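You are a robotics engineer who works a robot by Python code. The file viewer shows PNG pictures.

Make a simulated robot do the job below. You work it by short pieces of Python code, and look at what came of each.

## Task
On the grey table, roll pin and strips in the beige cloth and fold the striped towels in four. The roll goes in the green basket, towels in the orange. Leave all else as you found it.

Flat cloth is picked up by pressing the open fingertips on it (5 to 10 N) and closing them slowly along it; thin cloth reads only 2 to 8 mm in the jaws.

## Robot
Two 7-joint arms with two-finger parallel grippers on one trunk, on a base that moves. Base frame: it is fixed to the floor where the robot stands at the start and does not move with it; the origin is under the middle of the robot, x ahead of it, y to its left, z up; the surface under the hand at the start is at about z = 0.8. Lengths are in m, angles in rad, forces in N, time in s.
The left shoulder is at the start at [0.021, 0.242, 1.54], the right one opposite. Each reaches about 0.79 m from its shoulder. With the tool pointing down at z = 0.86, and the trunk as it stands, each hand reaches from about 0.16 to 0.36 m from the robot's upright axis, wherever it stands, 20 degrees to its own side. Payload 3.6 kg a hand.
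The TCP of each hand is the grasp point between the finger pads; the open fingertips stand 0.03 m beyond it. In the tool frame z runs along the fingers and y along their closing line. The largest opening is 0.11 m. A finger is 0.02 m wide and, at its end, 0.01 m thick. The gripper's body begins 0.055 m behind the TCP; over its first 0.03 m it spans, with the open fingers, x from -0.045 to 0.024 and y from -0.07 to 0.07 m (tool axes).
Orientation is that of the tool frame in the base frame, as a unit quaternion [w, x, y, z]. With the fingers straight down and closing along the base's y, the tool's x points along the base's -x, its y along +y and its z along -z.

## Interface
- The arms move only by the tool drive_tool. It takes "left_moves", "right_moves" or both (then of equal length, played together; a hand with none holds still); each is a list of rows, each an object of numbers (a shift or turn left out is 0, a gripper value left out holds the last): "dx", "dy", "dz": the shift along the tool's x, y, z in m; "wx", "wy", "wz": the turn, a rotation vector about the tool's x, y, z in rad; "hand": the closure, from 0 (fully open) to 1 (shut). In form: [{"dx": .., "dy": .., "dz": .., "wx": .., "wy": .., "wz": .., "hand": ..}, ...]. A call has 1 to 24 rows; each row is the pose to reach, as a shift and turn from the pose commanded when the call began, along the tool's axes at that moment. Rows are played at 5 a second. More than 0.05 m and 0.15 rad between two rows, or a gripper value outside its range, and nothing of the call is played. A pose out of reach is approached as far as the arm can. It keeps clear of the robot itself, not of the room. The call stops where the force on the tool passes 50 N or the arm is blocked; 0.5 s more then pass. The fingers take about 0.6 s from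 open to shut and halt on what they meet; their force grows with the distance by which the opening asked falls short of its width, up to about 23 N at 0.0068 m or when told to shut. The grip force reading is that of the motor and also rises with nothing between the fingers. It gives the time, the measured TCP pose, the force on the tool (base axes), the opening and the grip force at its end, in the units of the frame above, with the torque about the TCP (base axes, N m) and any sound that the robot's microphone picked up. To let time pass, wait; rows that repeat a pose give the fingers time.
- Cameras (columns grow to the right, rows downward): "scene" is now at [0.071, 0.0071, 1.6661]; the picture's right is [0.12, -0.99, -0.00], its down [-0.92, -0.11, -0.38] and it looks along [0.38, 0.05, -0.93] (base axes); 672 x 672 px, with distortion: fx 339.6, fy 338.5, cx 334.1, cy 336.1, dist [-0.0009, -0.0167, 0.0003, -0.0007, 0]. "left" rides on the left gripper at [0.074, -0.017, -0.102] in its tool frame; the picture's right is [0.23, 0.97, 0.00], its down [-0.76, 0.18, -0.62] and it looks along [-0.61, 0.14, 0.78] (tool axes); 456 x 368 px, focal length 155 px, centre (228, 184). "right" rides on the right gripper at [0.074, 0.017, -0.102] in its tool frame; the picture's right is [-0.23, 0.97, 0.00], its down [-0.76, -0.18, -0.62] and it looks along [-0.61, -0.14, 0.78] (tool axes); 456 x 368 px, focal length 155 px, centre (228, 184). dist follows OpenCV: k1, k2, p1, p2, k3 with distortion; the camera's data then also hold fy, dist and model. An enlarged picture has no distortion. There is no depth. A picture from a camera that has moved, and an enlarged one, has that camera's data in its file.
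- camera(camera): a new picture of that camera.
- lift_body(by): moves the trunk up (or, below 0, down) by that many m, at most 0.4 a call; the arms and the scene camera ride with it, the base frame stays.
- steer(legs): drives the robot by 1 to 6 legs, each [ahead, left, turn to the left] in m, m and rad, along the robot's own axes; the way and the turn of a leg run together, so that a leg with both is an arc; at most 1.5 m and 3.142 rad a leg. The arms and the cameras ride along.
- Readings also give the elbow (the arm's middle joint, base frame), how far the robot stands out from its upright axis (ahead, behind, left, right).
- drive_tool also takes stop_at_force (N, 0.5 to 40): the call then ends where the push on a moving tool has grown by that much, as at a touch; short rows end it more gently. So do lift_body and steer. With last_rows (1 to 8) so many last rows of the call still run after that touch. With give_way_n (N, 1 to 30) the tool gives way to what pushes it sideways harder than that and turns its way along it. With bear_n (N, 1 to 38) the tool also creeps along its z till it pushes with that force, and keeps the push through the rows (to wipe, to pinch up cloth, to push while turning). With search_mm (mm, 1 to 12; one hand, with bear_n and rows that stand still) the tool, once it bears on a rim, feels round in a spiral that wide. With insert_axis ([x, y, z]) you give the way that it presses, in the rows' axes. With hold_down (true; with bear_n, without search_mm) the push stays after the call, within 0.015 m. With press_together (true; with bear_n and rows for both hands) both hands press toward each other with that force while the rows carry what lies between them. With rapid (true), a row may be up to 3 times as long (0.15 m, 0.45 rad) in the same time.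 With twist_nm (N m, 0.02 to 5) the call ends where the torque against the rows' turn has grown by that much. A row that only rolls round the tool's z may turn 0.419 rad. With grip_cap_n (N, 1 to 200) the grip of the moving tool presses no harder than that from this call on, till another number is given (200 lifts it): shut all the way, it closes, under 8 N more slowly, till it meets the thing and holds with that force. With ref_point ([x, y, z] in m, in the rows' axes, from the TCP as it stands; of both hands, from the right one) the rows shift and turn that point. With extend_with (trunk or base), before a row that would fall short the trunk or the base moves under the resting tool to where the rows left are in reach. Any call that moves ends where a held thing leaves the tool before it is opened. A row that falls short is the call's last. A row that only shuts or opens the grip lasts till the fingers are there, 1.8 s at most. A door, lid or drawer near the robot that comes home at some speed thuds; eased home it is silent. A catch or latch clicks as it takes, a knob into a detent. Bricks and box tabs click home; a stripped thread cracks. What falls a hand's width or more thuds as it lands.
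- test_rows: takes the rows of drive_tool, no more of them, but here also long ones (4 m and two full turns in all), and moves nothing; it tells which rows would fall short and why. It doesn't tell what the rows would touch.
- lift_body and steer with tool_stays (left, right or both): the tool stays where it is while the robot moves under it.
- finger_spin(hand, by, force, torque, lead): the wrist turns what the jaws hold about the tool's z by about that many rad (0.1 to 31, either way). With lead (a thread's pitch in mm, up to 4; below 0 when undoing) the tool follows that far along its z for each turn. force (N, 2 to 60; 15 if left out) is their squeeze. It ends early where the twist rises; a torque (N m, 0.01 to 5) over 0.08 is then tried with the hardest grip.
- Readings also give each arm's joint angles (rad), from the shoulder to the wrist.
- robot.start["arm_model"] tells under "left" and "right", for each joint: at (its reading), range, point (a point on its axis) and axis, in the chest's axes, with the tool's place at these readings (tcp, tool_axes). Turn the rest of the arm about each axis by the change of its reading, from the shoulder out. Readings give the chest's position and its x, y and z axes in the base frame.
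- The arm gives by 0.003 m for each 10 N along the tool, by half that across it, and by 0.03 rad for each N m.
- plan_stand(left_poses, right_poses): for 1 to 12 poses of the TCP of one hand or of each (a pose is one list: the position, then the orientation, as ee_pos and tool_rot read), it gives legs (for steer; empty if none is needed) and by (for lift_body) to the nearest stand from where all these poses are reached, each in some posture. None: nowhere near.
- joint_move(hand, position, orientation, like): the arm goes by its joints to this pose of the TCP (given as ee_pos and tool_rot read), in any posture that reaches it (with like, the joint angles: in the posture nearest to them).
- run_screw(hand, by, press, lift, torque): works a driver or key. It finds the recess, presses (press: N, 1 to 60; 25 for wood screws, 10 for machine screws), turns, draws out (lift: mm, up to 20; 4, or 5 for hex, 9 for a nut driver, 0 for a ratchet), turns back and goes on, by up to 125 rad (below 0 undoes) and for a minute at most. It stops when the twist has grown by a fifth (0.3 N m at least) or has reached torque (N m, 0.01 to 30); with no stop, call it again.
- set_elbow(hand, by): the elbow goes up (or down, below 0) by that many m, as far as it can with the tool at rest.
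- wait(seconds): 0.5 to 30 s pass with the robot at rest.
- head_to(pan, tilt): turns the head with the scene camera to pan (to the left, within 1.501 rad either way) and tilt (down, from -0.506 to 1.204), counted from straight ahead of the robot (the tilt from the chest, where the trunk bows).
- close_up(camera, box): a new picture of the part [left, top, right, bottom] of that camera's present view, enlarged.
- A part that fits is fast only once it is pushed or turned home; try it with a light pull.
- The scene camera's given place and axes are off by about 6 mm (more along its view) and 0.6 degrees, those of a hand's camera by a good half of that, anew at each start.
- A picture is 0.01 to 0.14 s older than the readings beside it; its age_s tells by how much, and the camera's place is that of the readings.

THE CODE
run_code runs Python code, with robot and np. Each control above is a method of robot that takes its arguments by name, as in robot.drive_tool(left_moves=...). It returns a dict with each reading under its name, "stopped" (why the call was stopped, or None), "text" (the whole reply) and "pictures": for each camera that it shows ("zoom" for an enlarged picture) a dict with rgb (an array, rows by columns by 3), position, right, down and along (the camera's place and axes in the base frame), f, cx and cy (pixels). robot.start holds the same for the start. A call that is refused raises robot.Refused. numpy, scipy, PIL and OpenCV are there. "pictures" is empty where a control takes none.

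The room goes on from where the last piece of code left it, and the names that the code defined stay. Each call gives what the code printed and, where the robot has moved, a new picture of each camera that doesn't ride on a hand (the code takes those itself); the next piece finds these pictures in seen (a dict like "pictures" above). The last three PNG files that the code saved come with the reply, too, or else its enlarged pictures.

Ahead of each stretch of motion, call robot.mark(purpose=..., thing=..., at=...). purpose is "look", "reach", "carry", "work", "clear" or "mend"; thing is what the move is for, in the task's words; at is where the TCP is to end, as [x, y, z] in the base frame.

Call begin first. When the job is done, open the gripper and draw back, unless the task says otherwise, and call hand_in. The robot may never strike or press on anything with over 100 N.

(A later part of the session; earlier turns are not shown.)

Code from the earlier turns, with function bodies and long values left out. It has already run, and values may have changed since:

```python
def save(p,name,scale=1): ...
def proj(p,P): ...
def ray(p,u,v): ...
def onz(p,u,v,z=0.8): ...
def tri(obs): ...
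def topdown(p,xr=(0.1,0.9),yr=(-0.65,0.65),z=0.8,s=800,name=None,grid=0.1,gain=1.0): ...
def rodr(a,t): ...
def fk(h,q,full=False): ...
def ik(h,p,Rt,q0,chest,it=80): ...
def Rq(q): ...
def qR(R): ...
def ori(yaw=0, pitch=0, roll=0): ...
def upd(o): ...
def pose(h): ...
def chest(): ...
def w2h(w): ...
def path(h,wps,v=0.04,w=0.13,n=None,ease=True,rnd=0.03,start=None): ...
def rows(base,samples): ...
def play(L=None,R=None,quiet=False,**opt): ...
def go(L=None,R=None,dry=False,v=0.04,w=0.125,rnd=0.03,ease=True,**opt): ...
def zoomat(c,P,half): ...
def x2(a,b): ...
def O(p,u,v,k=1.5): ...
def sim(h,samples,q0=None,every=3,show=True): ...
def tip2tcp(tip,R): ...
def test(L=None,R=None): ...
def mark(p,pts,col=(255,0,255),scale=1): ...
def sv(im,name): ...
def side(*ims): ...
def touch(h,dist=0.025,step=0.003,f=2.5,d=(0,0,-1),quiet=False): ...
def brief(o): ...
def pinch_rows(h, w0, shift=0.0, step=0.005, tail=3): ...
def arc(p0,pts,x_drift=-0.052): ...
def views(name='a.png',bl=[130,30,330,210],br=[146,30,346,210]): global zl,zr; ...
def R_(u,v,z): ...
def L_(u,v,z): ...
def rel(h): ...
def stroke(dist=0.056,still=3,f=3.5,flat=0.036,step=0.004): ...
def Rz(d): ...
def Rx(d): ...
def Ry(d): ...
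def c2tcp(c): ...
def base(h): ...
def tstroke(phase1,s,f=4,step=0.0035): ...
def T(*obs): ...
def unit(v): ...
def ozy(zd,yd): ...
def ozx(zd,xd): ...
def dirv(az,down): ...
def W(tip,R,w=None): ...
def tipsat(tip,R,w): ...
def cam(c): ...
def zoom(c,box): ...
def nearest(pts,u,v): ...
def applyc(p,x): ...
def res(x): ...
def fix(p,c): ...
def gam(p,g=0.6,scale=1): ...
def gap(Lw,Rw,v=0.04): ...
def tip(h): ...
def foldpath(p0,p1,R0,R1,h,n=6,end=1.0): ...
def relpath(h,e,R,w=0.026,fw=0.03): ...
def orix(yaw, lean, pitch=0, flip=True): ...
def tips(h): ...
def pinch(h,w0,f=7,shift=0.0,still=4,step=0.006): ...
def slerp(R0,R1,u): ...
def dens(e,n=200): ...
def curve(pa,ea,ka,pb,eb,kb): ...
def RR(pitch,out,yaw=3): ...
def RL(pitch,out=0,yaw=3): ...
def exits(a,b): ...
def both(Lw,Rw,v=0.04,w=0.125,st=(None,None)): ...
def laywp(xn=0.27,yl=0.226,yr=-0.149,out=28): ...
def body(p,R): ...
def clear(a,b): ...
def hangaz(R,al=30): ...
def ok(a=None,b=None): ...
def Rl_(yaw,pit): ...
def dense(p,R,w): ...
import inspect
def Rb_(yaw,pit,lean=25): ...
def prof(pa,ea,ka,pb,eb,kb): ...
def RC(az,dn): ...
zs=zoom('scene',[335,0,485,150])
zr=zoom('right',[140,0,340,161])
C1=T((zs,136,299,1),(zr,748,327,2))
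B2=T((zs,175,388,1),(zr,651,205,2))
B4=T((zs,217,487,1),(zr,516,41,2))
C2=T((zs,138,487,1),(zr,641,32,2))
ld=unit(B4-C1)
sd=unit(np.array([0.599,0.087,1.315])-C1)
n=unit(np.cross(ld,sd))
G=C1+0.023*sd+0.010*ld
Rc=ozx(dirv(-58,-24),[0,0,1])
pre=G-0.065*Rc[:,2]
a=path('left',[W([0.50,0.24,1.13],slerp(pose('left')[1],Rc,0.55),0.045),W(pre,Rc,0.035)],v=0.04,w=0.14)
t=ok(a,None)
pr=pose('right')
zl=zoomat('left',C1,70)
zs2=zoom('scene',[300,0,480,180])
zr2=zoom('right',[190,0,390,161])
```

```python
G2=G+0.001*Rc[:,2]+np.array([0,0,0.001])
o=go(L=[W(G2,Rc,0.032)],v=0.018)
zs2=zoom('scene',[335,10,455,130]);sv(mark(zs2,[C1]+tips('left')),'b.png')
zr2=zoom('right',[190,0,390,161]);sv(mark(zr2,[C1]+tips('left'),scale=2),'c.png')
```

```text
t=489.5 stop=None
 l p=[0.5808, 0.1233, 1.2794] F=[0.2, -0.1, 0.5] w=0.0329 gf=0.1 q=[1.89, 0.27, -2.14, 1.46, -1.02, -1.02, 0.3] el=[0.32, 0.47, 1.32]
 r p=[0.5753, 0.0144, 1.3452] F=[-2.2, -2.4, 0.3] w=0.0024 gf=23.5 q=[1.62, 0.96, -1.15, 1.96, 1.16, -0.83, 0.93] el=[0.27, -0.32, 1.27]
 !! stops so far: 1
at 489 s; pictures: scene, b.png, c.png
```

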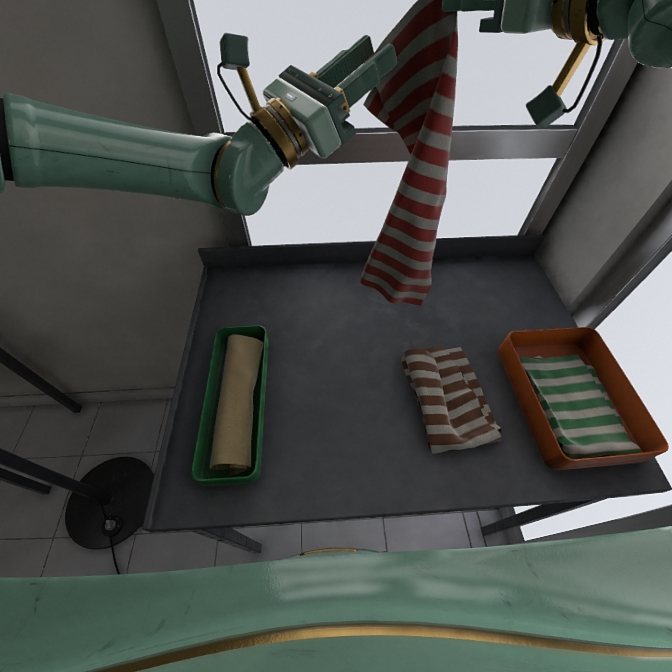

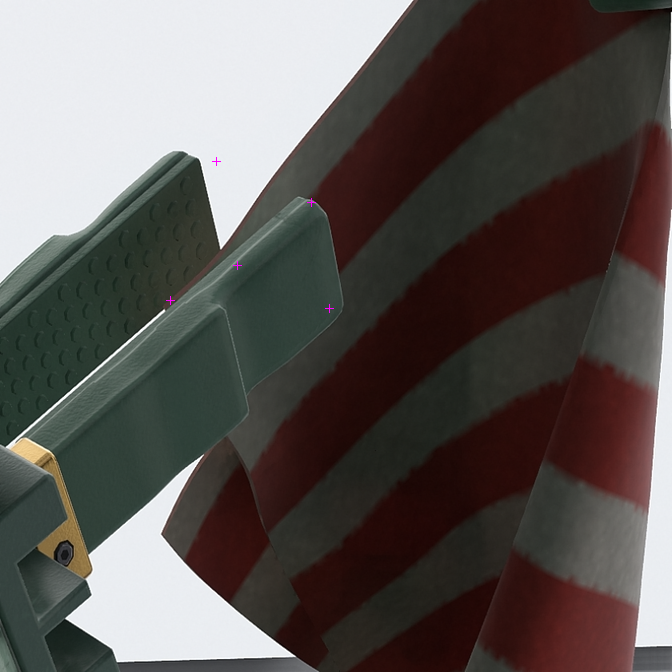

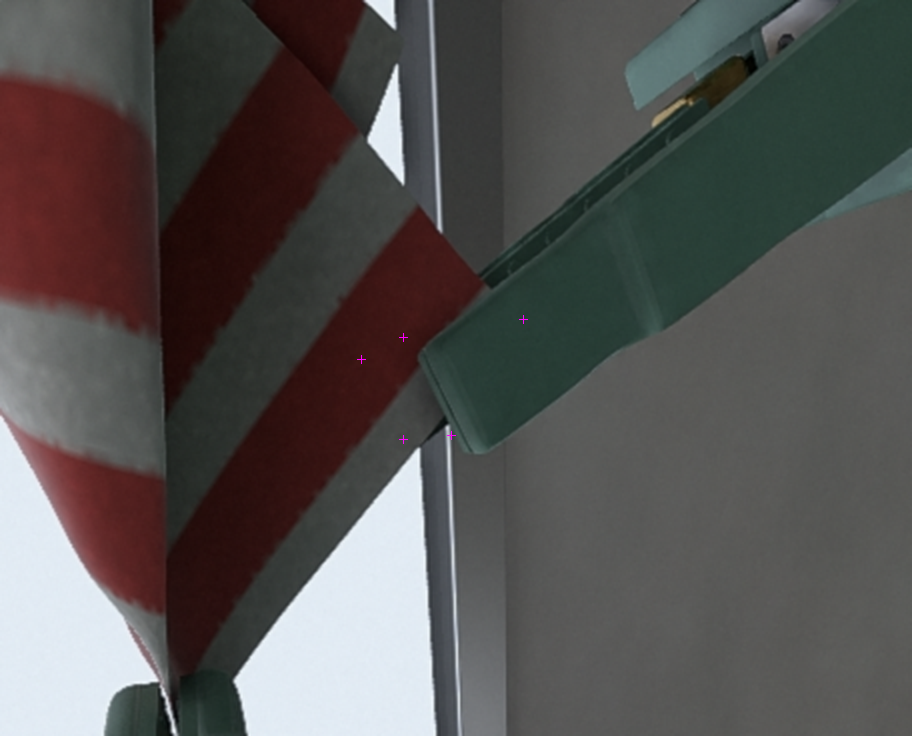

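```python
G3=G2+0.005*ld+0.002*sd
p3=tip2tcp(G3,Rc)
o=play(L=[(tip2tcp((G2+G3)/2,Rc),Rc,w2h(0.026)),(p3,Rc,w2h(0.018)),(p3,Rc,1.0)],grip_cap_n=200)
zs2=zoom('scene',[335,10,455,130]);sv(zs2['rgb'],'b.png')
zr2=zoom('right',[190,0,390,161]);sv(mark(zr2,[],scale=2),'c.png')
zl=zoomat('left',C1,70);sv(mark(zl,[],scale=2),'a.png')
```

```text
t=490.4 stop=None
 l p=[0.5827, 0.1206, 1.277] F=[0.0, -0.1, 0.3] w=0.0019 gf=23.1 q=[1.88, 0.26, -2.13, 1.44, -1.02, -1.02, 0.31] el=[0.32, 0.47, 1.32]
 r p=[0.5753, 0.0142, 1.3452] F=[-2.3, -2.6, 0.3] w=0.0024 gf=23.1 q=[1.62, 0.96, -1.15, 1.96, 1.16, -0.83, 0.93] el=[0.27, -0.32, 1.27]
 !! stops so far: 1
at 491 s; pictures: scene, b.png, c.png, a.png
```

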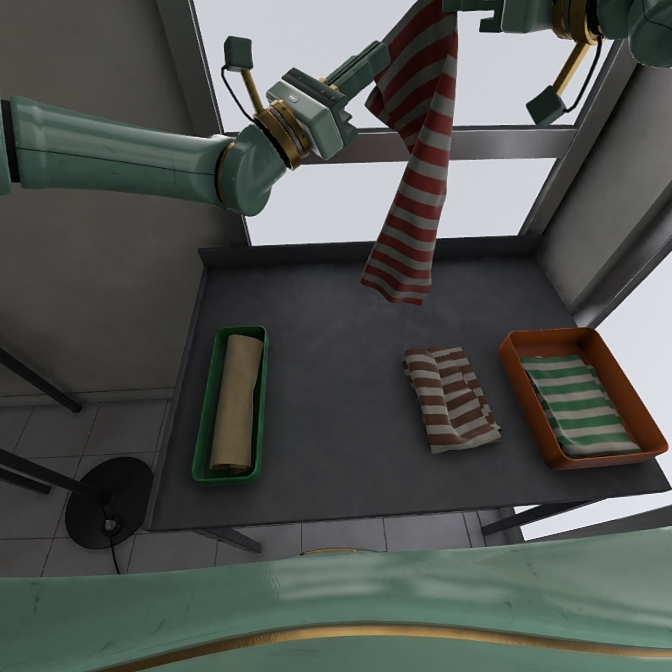

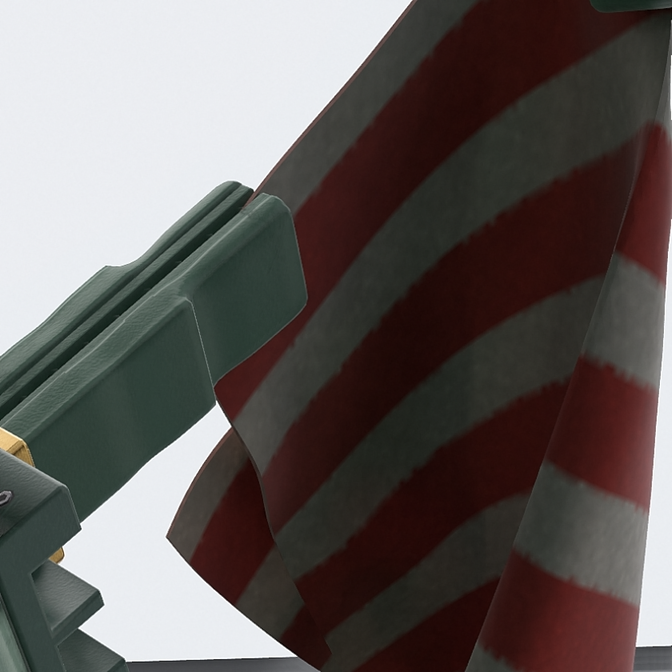

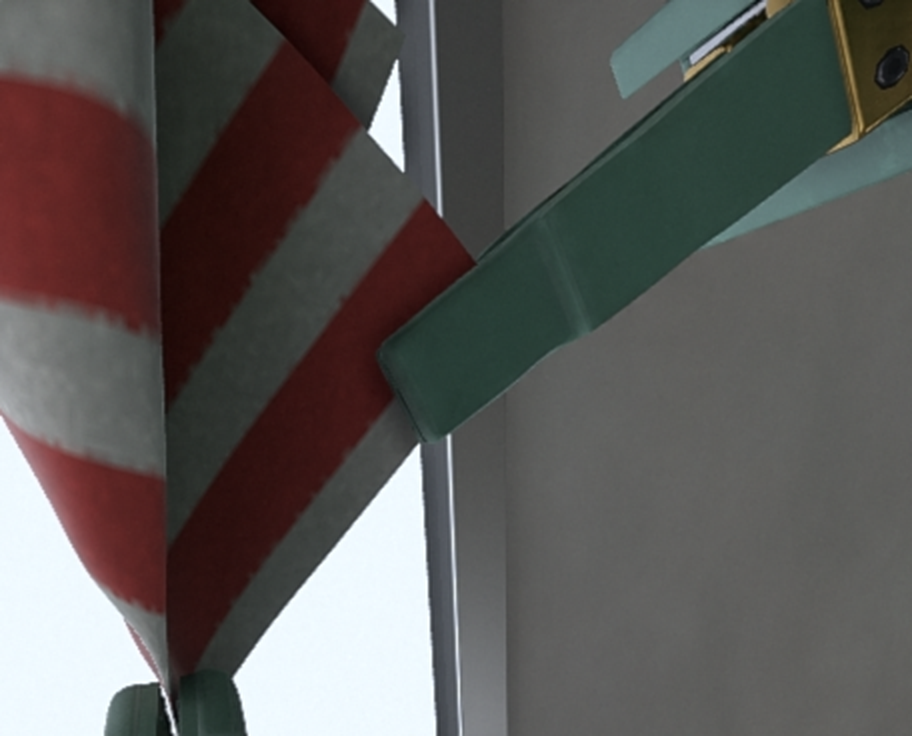

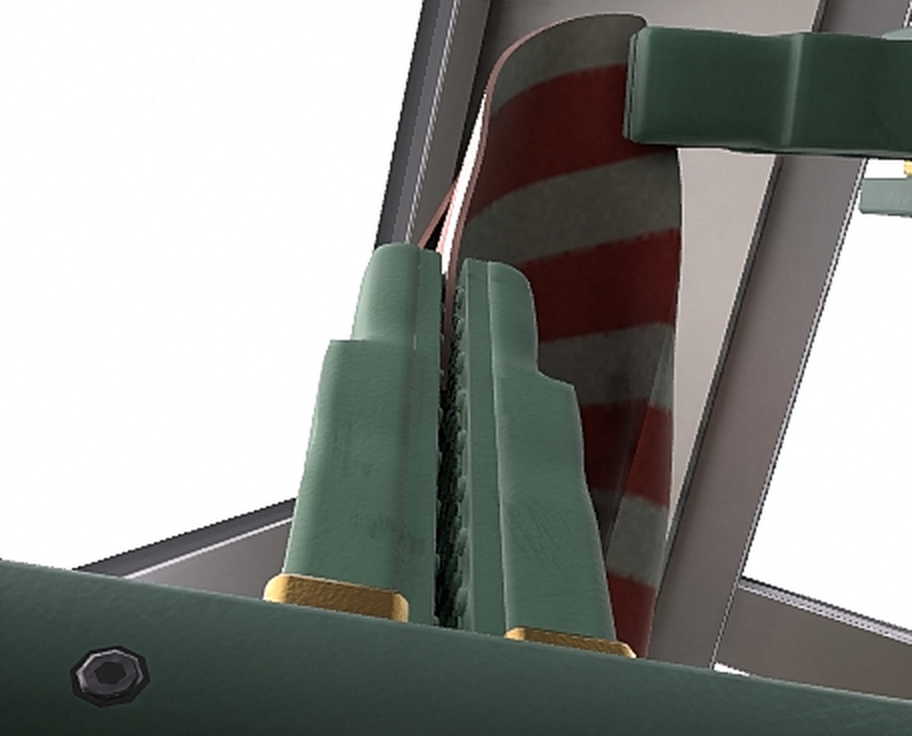

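```python
zg=zoomat('scene',[0.40,-0.30,0.82],72);sv(zg['rgb'],'a.png')
zg2=zoomat('scene',[0.46,-0.28,0.82],45);sv(zg2['rgb'],'b.png')
zg3=zoomat('scene',[0.33,-0.30,0.82],55);sv(zg3['rgb'],'c.png')
```

```text
at 491 s; pictures: a.png, b.png, c.png
```

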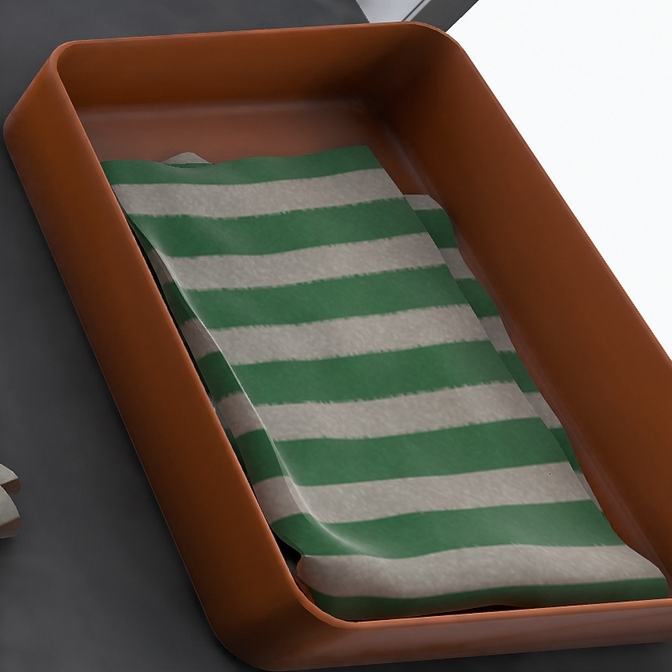

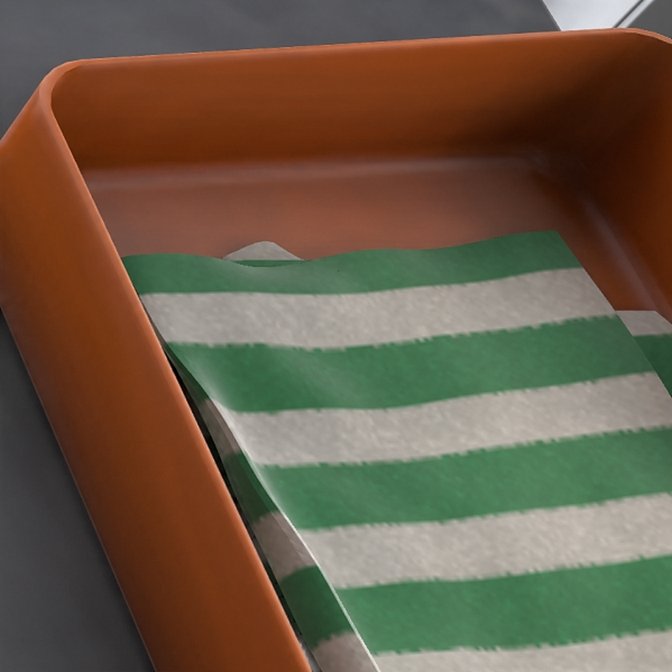

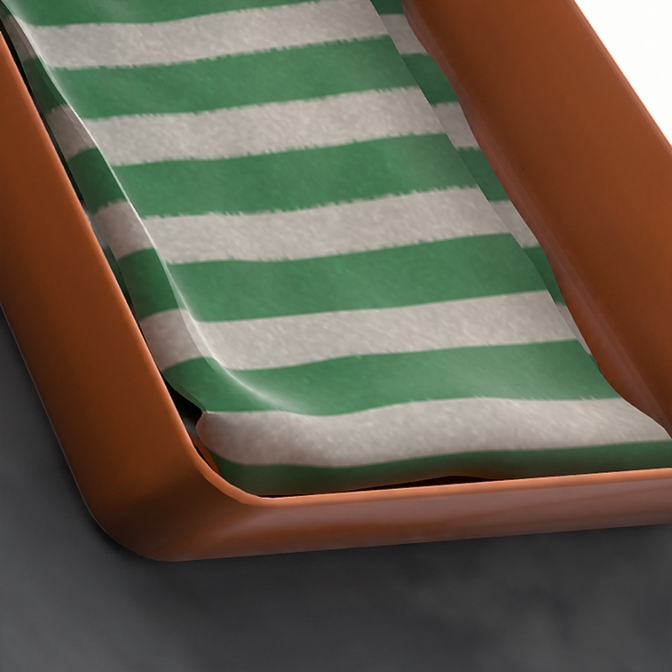

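```python
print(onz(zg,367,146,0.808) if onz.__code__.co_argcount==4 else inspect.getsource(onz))
print(onz(zg,440,198,0.806),onz(zg,190,153,0.808),onz(zg,404,195,0.81),onz(zg,100,160,0.815))
LH=ozx(dirv(-35,25),[0,1,0.35])
pr,Rr=pose('right');tr=tip('right')
Rgp=Rb_(-86,6,24)
Rw=[W(tr,Rr,0.025),W(tr-0.04*Rr[:,2],Rr,0.035),W([0.54,-0.12,1.22],RC(12,35),0.04),W([0.50,-0.26,1.03],slerp(RC(0,60),Rgp,0.5),0.045),W([0.485,-0.325,0.885],Rgp,0.045)]
tl=tip('left');Rl=pose('left')[1]
Lw=[W(tl,Rl),W(tl+[0,0.03,0.012],slerp(Rl,LH,0.2)),W([0.59,0.17,1.30],LH)]
b=path('right',Rw,v=0.04,w=0.14,rnd=0.015)
a=[(pose('left')[0],Rl,None)]*3+path('left',Lw[1:],v=0.02,w=0.08)
a=[(p,R,1.0) for p,R,_ in a];a+= [a[-1]]*(len(b)-len(a))
print(len(a),len(b),ok(a,b));q,e=sim('right',b,every=3);print(clear(a,b).min())
```

```text
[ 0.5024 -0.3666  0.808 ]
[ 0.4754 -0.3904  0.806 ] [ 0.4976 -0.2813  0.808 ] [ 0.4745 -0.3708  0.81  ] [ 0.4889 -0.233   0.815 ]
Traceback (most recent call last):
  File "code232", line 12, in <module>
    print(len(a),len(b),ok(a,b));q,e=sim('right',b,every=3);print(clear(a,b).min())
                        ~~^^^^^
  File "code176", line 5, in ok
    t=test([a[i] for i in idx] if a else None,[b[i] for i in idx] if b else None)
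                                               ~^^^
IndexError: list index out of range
at 491 s; pictures: none, as the robot has not moved
```

```python
def even(a,b):
    n=max(len(a),len(b));return list(a)+[a[-1]]*(n-len(a)),list(b)+[b[-1]]*(n-len(b))
Rw[-1]=W([0.488,-0.33,0.885],Rgp,0.045)
b=path('right',Rw,v=0.04,w=0.14,rnd=0.015)
a=[(pose('left')[0],Rl,None)]*3+path('left',Lw[1:],v=0.02,w=0.1)
a=[(p,R,1.0) for p,R,_ in a];print(len(a),len(b));a,b=even(a,b)
t=ok(a,b);print(t);q,e=sim('right',b,every=3);print(clear(a,b).min())
```

```text
23 23
every row is in reach
r 0 [0.574 0.013 1.345] el [ 0.27 -0.32  1.27] q [ 1.62  0.97 -1.15  1.96  1.17 -0.83  0.93] err 0.0000
r 3 [ 0.534 -0.046  1.315] el [ 0.22 -0.35  1.28] q [ 1.64  1.17 -1.17  2.14  1.28 -1.01  1.05] err 0.0000
r 6 [ 0.516 -0.124  1.238] el [ 0.19 -0.37  1.27] q [ 1.64  1.29 -1.26  2.19  1.42 -1.32  1.22] err 0.0000
r 9 [ 0.507 -0.176  1.168] el [ 0.17 -0.38  1.27] q [ 1.6   1.34 -1.33  2.06  1.67 -1.41  0.77] err 0.0000
r 12 [ 0.498 -0.227  1.099] el [ 0.18 -0.37  1.26] q [ 1.55  1.31 -1.42  1.9   1.79 -1.59  0.46] err 0.0000
r 15 [ 0.491 -0.268  1.032] el [ 0.2  -0.37  1.25] q [ 1.46  1.25 -1.5   1.75  1.74 -1.68  0.15] err 0.0000
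r 18 [ 0.488 -0.295  0.968] el [ 0.21 -0.36  1.23] q [ 1.35  1.19 -1.56  1.65  1.59 -1.62 -0.21] err 0.0000
r 21 [ 0.485 -0.315  0.92 ] el [ 0.22 -0.35  1.21] q [ 1.27  1.14 -1.61  1.56  1.44 -1.55 -0.46] err 0.0000
r 22 [ 0.484 -0.318  0.912] el [ 0.22 -0.35  1.2 ] q [ 1.26  1.13 -1.62  1.54  1.41 -1.53 -0.5 ] err 0.0002
0.046
at 491 s; pictures: scene
```

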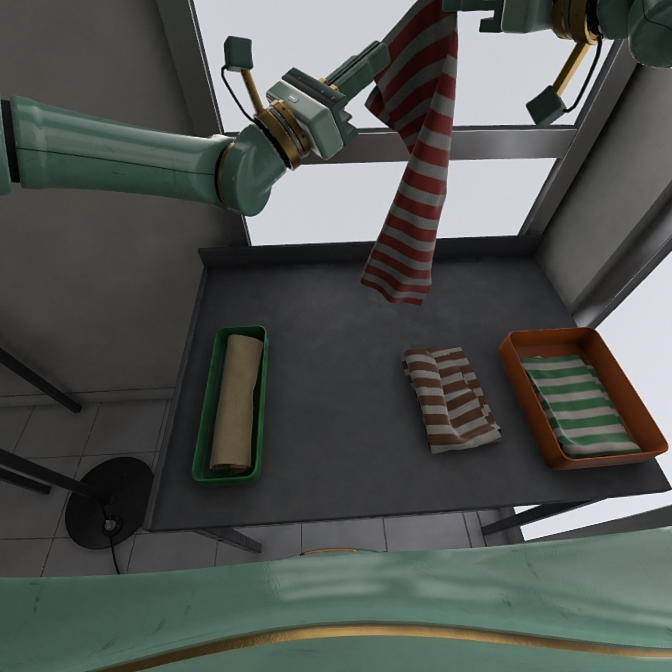

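```python
b2=[(pr,Rr,w2h(0.025))]+[(p,R,min(h,w2h(0.025))) for p,R,h in b]
a2=[(pose('left')[0],Rl,1.0)]+a
robot.mark(purpose="mend",thing="green striped towel",at=[0.484,-0.318,0.912])
o=play(a2,b2)
zr=zoomat('right',[0.49,-0.36,0.81],65);sv(mark(zr,[[0.5024,-0.3666,0.808]],scale=2),'a.png')
```

```text
t=496.0 stop=None
 l p=[0.5672, 0.185, 1.3124] F=[0.1, 0.2, -0.3] w=0.0019 gf=23.1 q=[2.58, 0.22, -2.43, 1.71, 0.83, -0.17, 0.17] el=[0.22, 0.46, 1.5]
 r p=[0.4869, -0.3194, 0.9124] F=[0.1, 0.2, -0.1] w=0.0454 gf=0.1 q=[1.24, 1.13, -1.59, 1.53, 1.4, -1.53, -0.52] el=[0.22, -0.35, 1.2]
 !! stops so far: 1
at 496 s; pictures: scene, a.png
```

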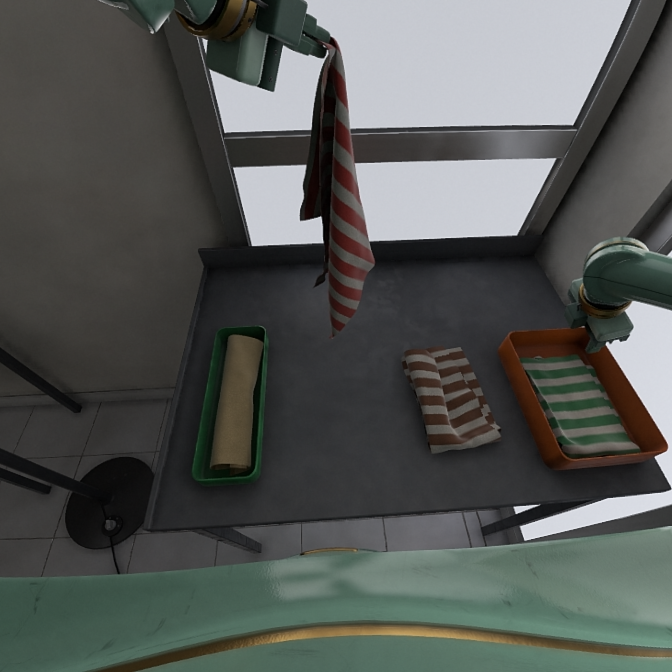

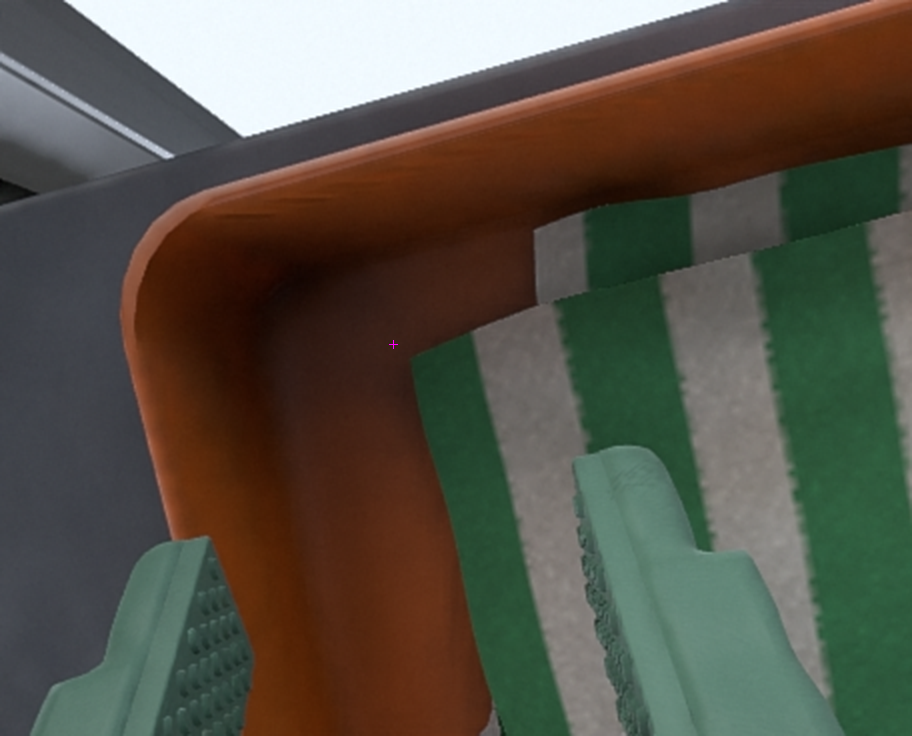

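```python
Cg=T((zg,367,146,1),(zr,410,358,2))
T((zg,440,198,1),(zr,535,230,2));T((zg,404,195,1),(zr,537,303,2))
T((zg,383,168,1),(zr,470,331,2));T((zg,430,234,1),(zr,660,274,2))
print(onz(zr,488/2,690/2,0.809),onz(zr,445/2,495/2,0.809))
print('far rim inner',onz(zr,160/2,440/2,0.855),onz(zr,140/2,330/2,0.855),'floor',onz(zr,300/2,500/2,0.804),onz(zr,270/2,330/2,0.804))
print('right rim',onz(zr,400/2,160/2,0.855))
```

```text
[ 0.4989 -0.3628  0.8126] [0.0005 0.0005]
[ 0.4712 -0.3821  0.8144] [0.0011 0.0011]
[ 0.4732 -0.3691  0.812 ] [0.0001 0.0001]
[ 0.4869 -0.3658  0.8122] [0.0008 0.0008]
[ 0.4509 -0.3699  0.8149] [0.0006 0.0006]
[ 0.4913 -0.2947  0.809 ] [ 0.4954 -0.3361  0.809 ]
far rim inner [ 0.5352 -0.3531  0.855 ] [ 0.5351 -0.3706  0.855 ] floor [ 0.5275 -0.3388  0.804 ] [ 0.5283 -0.3735  0.804 ]
right rim [ 0.4888 -0.3878  0.855 ]
at 496 s; pictures: none, as the robot has not moved
```

```python
Rgp=Rb_(-84,2,12)
Pg=np.array([0.4935,-0.351,0.82])
b=path('right',[W(Pg+[0,0.004,0.02],Rgp,0.03),W(Pg,Rgp,0.03)],v=0.02)
b3=path('right',[W(Pg-[0,0,0.018],Rgp,0.03)],start=b[-1])
t=ok(None,b+b3);print(t);q,e=sim('right',b+b3,every=3)
if 'every row' in t:
    o=play(R=b,quiet=True)
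    o=touch('right',0.02,0.003,2.5)
    print(tip('right'))
    zr=zoomat('right',[0.49,-0.35,0.81],60);sv(mark(zr,[],scale=2),'a.png')
```

```text
every row is in reach
r 0 [ 0.489 -0.327  0.898] el [ 0.22 -0.34  1.2 ] q [ 1.21  1.12 -1.57  1.44  1.46 -1.44 -0.66] err 0.0000
r 3 [ 0.492 -0.345  0.849] el [ 0.23 -0.33  1.18] q [ 1.13  1.04 -1.55  1.16  1.6  -1.26 -1.  ] err 0.0000
r 4 [ 0.492 -0.345  0.831] el [ 0.23 -0.32  1.17] q [ 1.1   1.   -1.55  1.1   1.58 -1.21 -1.03] err 0.0000
t=502.7 stop=stopped in row 5 (right hand): the force on the tool changed by as much as was asked; the commanded pose now lies on the row's line, as far along as the tool got
 l p=[0.5672, 0.1853, 1.3123] F=[-0.1, -0.1, -0.1] w=0.0019 gf=23.4 q=[2.58, 0.22, -2.43, 1.71, 0.83, -0.17, 0.17] el=[0.22, 0.46, 1.5]
 r p=[0.4925, -0.3455, 0.8415] F=[-0.3, -0.1, 0.8] w=0.0302 gf=0.1 q=[1.1, 1.02, -1.52, 1.14, 1.58, -1.25, -1.0] el=[0.23, -0.33, 1.17]
 !! stops so far: 1
 !! stopped in row 5 (right hand): the force on the tool changed by as much as was asked; the commanded pose now lies on the row's line, as far along as the tool got
[ 0.4941 -0.3517  0.8122]
at 503 s; pictures: scene, a.png
```

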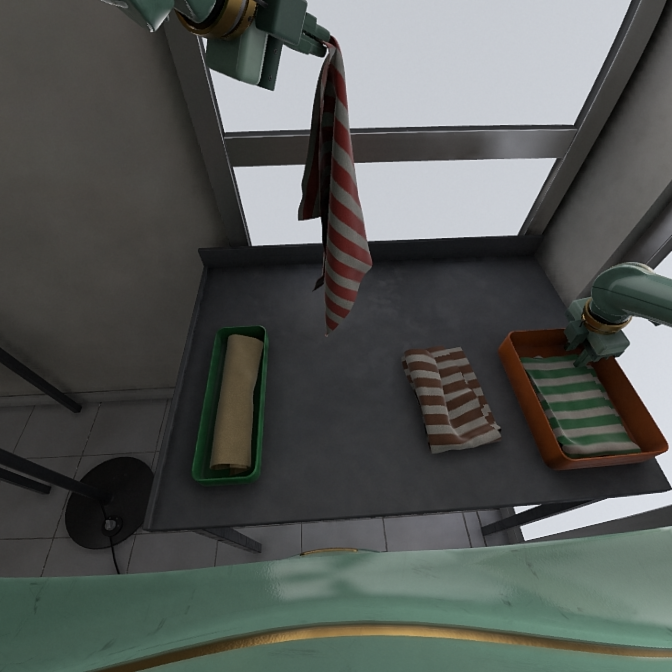

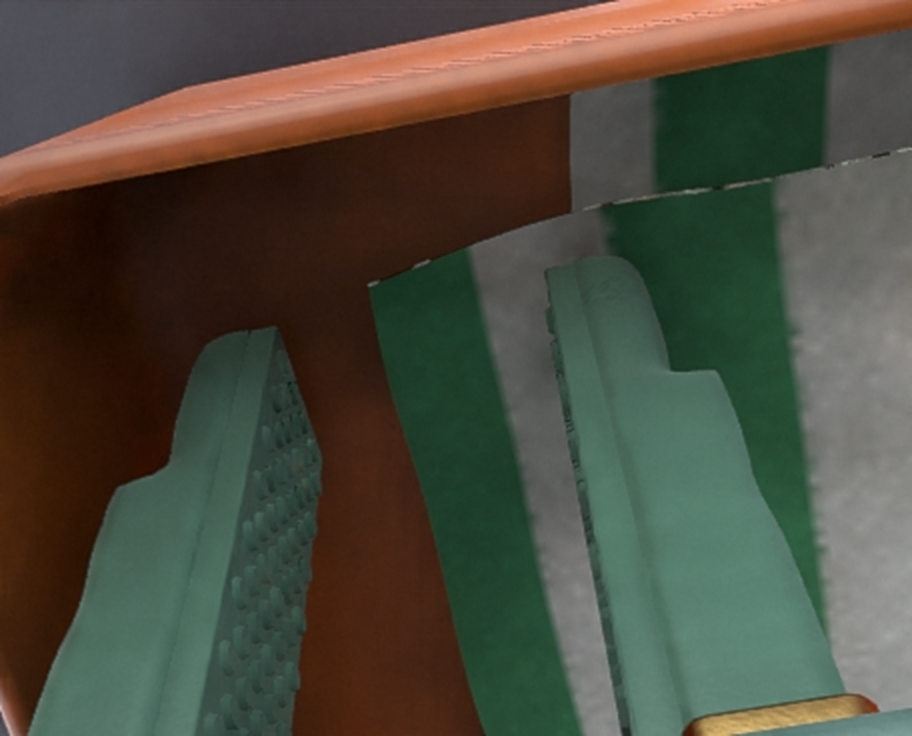

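```python
print(pose('right')[1][:,1])
o=pinch('right',0.03,f=5,shift=0.9,still=3,step=0.005)
print(tip('right'))
zr=zoomat('right',[0.485,-0.35,0.81],60);sv(mark(zr,[],scale=2),'a.png')
```

```text
[-0.9941 -0.1029 -0.0331]
press [ 0.4926 -0.3455  0.8405] [-0.5, 0.2, 6.0]
t=510.3 stop=None
 l p=[0.5672, 0.1855, 1.3124] F=[0.1, -0.1, 0.2] w=0.0019 gf=23.1 q=[2.58, 0.22, -2.43, 1.71, 0.83, -0.17, 0.17] el=[0.22, 0.46, 1.5]
 r p=[0.4803, -0.346, 0.8405] F=[0.2, -0.4, 4.2] w=0.0032 gf=6.4 q=[1.09, 1.06, -1.53, 1.2, 1.56, -1.24, -0.97] el=[0.22, -0.33, 1.17]
 !! stops so far: 1
[ 0.482  -0.3523  0.8112]
at 510 s; pictures: scene, a.png
```

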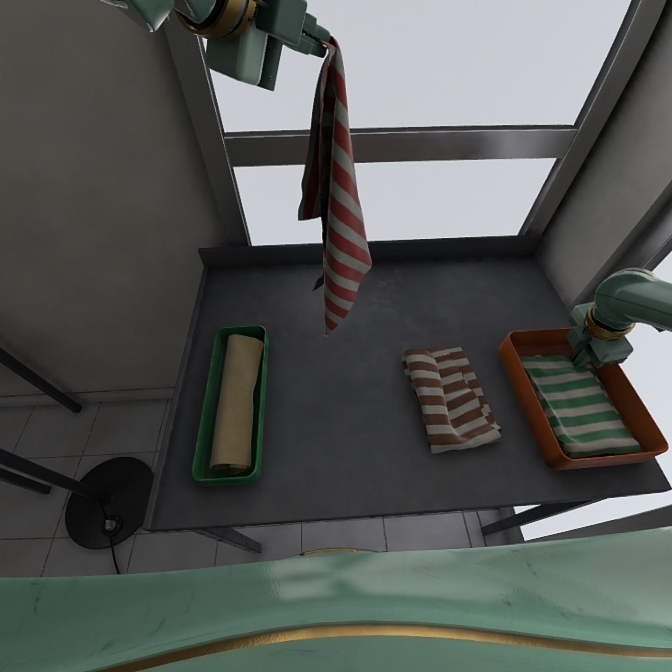

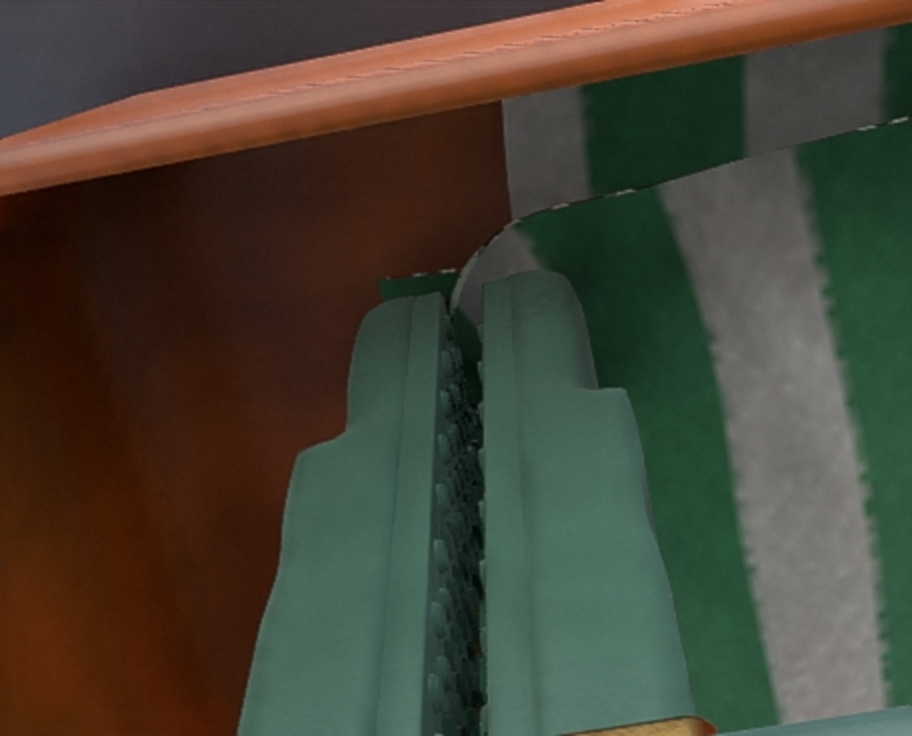

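```python
P=tip('right');R=pose('right')[1]
robot.mark(purpose="mend",thing="green striped towel",at=[0.47,-0.31,0.93])
b=path('right',[W(P+[-0.002,0.003,0.025],R),W(P+[-0.012,0.025,0.085],Rb_(-78,12,12))],v=0.02)
o=play(R=[(p,Q,1.0) for p,Q,_ in b])
zr=zoomat('right',[0.47,-0.33,0.86],110);sv(mark(zr,[],scale=2),'a.png')
zg=zoomat('scene',[0.45,-0.31,0.85],65);sv(zg['rgb'],'b.png')
```

```text
t=512.0 stop=None
 l p=[0.5674, 0.1852, 1.3123] F=[0.3, 0.2, 0.0] w=0.0019 gf=22.9 q=[2.58, 0.22, -2.43, 1.71, 0.83, -0.17, 0.17] el=[0.22, 0.46, 1.5]
 r p=[0.4626, -0.3235, 0.9229] F=[-0.9, -0.4, 0.3] w=0.0022 gf=4.0 q=[1.13, 1.33, -1.47, 1.67, 1.45, -1.23, -0.85] el=[0.16, -0.38, 1.22]
 !! stops so far: 1
at 512 s; pictures: scene, a.png, b.png
```

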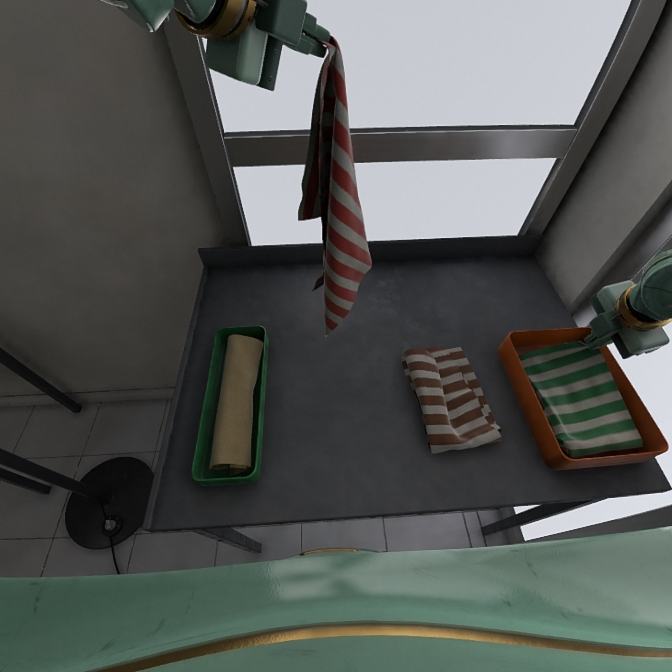

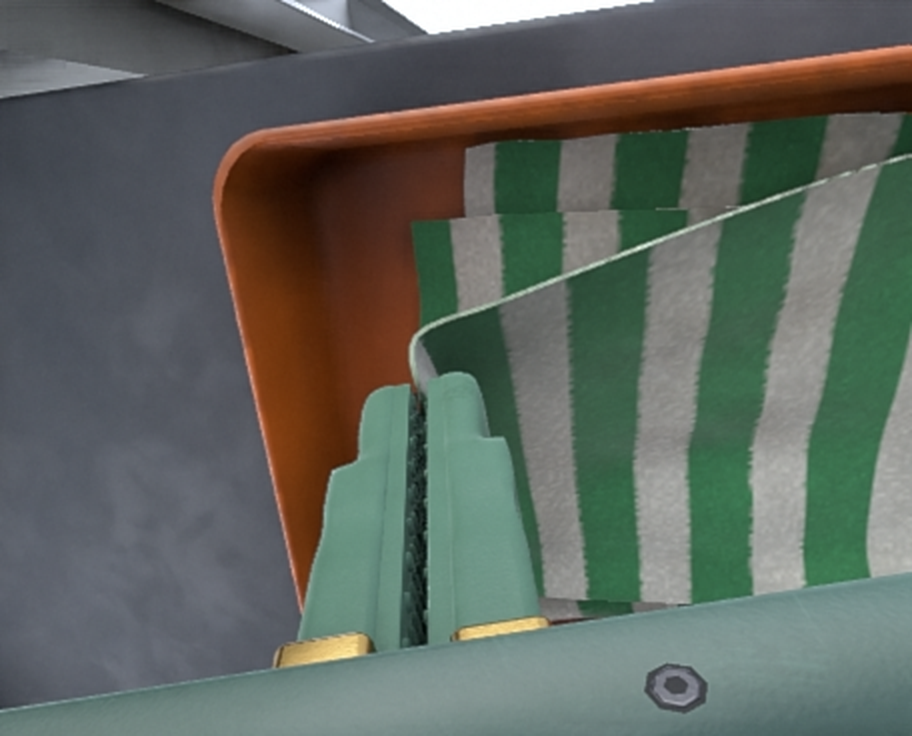

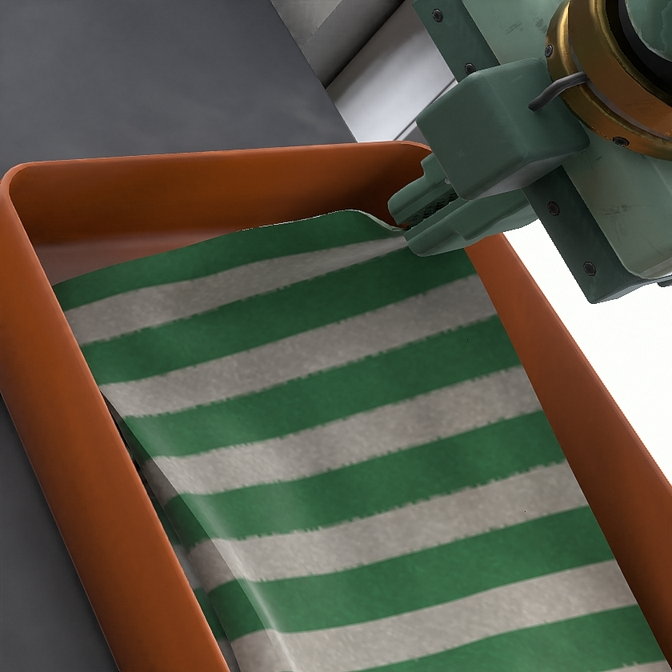

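```python
wp=[W([0.49,-0.28,1.05],RR(25,10,-5)),W([0.56,-0.25,1.25],RR(45,5,-12)),W([0.63,-0.26,1.365],RR(58,0,-16)),W([0.70,-0.29,1.35],RR(62,0,-18))]
b=path('right',wp,v=0.04);t=ok(None,b);print(t,len(b));q,e=sim('right',b,every=3)
wq=[W([0.715,-0.31,1.20],RR(60,0,-20)),W([0.675,-0.315,1.08],RR(52,0,-22)),W([0.70,-0.29,0.98],RR(50,0,-25)),W([0.665,-0.245,0.89],RR(45,0,-32)),W([0.615,-0.18,0.825],RR(42,0,-40))]
b2=path('right',wq,v=0.035,start=b[-1]);t=ok(None,b+b2);print(t,len(b2));q,e=sim('right',b2,q,every=3)
```

```text
every row is in reach 17
r 0 [ 0.465 -0.317  0.943] el [ 0.16 -0.38  1.22] q [ 1.16  1.35 -1.45  1.72  1.45 -1.27 -0.78] err 0.0000
r 3 [ 0.475 -0.285  1.043] el [ 0.15 -0.38  1.25] q [ 1.32  1.4  -1.36  1.94  1.53 -1.53 -0.39] err 0.0000
r 6 [ 0.501 -0.262  1.149] el [ 0.17 -0.38  1.26] q [ 1.49  1.36 -1.25  1.99  1.63 -1.75 -0.18] err 0.0000
r 9 [ 0.535 -0.246  1.255] el [ 0.2  -0.36  1.28] q [ 1.66  1.24 -1.16  1.91  1.66 -1.89 -0.1 ] err 0.0000
r 12 [ 0.589 -0.25   1.352] el [ 0.24 -0.34  1.3 ] q [ 1.77  1.07 -1.07  1.66  1.52 -1.84 -0.24] err 0.0000
r 15 [ 0.661 -0.276  1.367] el [ 0.27 -0.31  1.3 ] q [ 1.75  0.93 -1.05  1.34  1.26 -1.57 -0.46] err 0.0000
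r 16 [ 0.675 -0.282  1.364] el [ 0.28 -0.3   1.3 ] q [ 1.74  0.9  -1.06  1.27  1.21 -1.51 -0.51] err 0.0000
every row is in reach 20
r 0 [ 0.677 -0.284  1.347] el [ 0.28 -0.31  1.29] q [ 1.71  0.92 -1.06  1.29  1.2  -1.48 -0.49] err 0.0000
r 3 [ 0.686 -0.296  1.258] el [ 0.27 -0.32  1.26] q [ 1.54  0.97 -1.11  1.34  1.08 -1.31 -0.43] err 0.0000
r 6 [ 0.674 -0.303  1.164] el [ 0.25 -0.33  1.23] q [ 1.38  1.03 -1.15  1.39  1.   -1.21 -0.33] err 0.0000
r 9 [ 0.66  -0.299  1.071] el [ 0.25 -0.33  1.2 ] q [ 1.25  1.02 -1.2   1.38  0.93 -1.14 -0.22] err 0.0000
r 12 [ 0.672 -0.271  0.982] el [ 0.27 -0.29  1.17] q [ 1.15  0.84 -1.25  1.2   0.78 -1.08 -0.09] err 0.0000
r 15 [ 0.64  -0.224  0.903] el [ 0.28 -0.26  1.13] q [ 1.04  0.73 -1.26  1.19  0.72 -1.21  0.19] err 0.0000
r 18 [ 0.605 -0.175  0.855] el [ 0.27 -0.23  1.1 ] q [ 0.95  0.63 -1.26  1.21  0.69 -1.38  0.43] err 0.0000
r 19 [ 0.6   -0.167  0.847] el [ 0.27 -0.23  1.09] q [ 0.93  0.61 -1.26  1.21  0.68 -1.41  0.47] err 0.0002
at 512 s; pictures: scene
```

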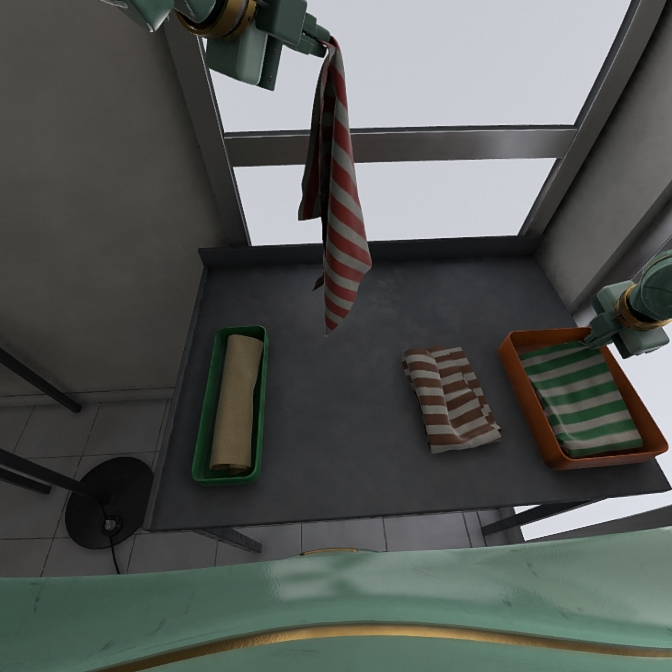

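```python
wp=[W([0.49,-0.28,1.05],RR(25,10,-5)),W([0.56,-0.25,1.25],RR(45,5,-12)),W([0.63,-0.255,1.355],RR(58,0,-16)),W([0.70,-0.275,1.34],RR(62,0,-18))]
b=path('right',wp,v=0.04)
robot.mark(purpose="mend",thing="green striped towel",at=[0.6,-0.167,0.847])
o=play(R=[(p,Q,1.0) for p,Q,_ in b])
zg=zoomat('scene',[0.68,-0.27,0.98],130);sv(zg['rgb'],'b.png')
```

```text
t=516.1 stop=None
 l p=[0.5673, 0.1852, 1.3126] F=[0.1, -0.4, 0.2] w=0.0019 gf=23.1 q=[2.58, 0.22, -2.43, 1.71, 0.83, -0.17, 0.17] el=[0.22, 0.46, 1.5]
 r p=[0.6769, -0.2677, 1.3542] F=[-1.5, -1.2, 0.7] w=0.0022 gf=3.7 q=[1.74, 0.9, -1.1, 1.31, 1.22, -1.5, -0.45] el=[0.28, -0.3, 1.3]
 !! stops so far: 1
at 516 s; pictures: scene, b.png
```

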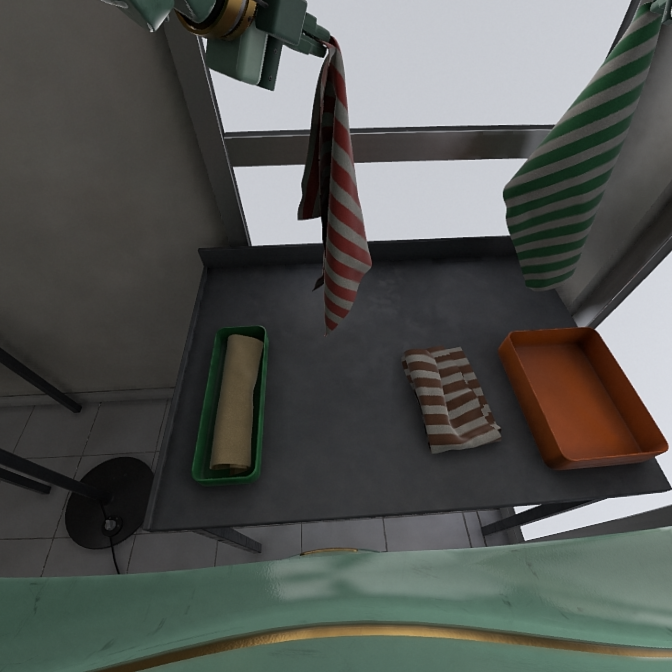

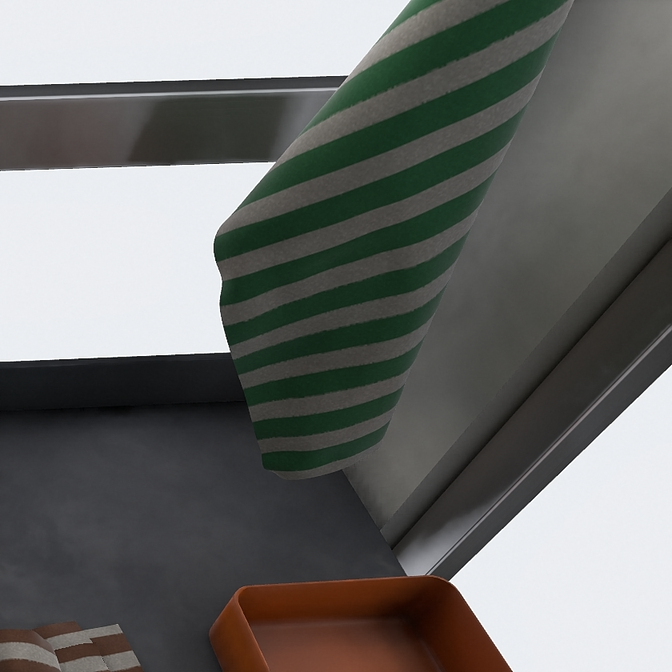

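```python
wq=[W([0.71,-0.29,1.20],RR(60,0,-20)),W([0.685,-0.295,1.08],RR(52,0,-22)),W([0.70,-0.28,0.98],RR(50,0,-25)),W([0.67,-0.24,0.89],RR(45,0,-32)),W([0.62,-0.175,0.825],RR(42,0,-40))]
b2=path('right',wq,v=0.033);t=ok(None,b2);print(t)
if 'every row' in t:
    o=play(R=[(p,Q,1.0) for p,Q,_ in b2])
    zg=zoomat('scene',[0.66,-0.25,0.83],75);sv(zg['rgb'],'b.png')
    r=cam('right');sv(mark(r,[],scale=2),'a.png')
```

```text
every row is in reach
t=523.7 stop=None
 l p=[0.5674, 0.1854, 1.3126] F=[0.1, -0.2, 0.2] w=0.0019 gf=23.2 q=[2.58, 0.22, -2.43, 1.71, 0.83, -0.17, 0.17] el=[0.22, 0.46, 1.5]
 r p=[0.6032, -0.1631, 0.8463] F=[-0.7, -0.5, 0.8] w=0.0022 gf=3.5 q=[0.96, 0.59, -1.31, 1.18, 0.7, -1.4, 0.48] el=[0.28, -0.22, 1.1]
 !! stops so far: 1
at 524 s; pictures: scene, b.png, a.png
```

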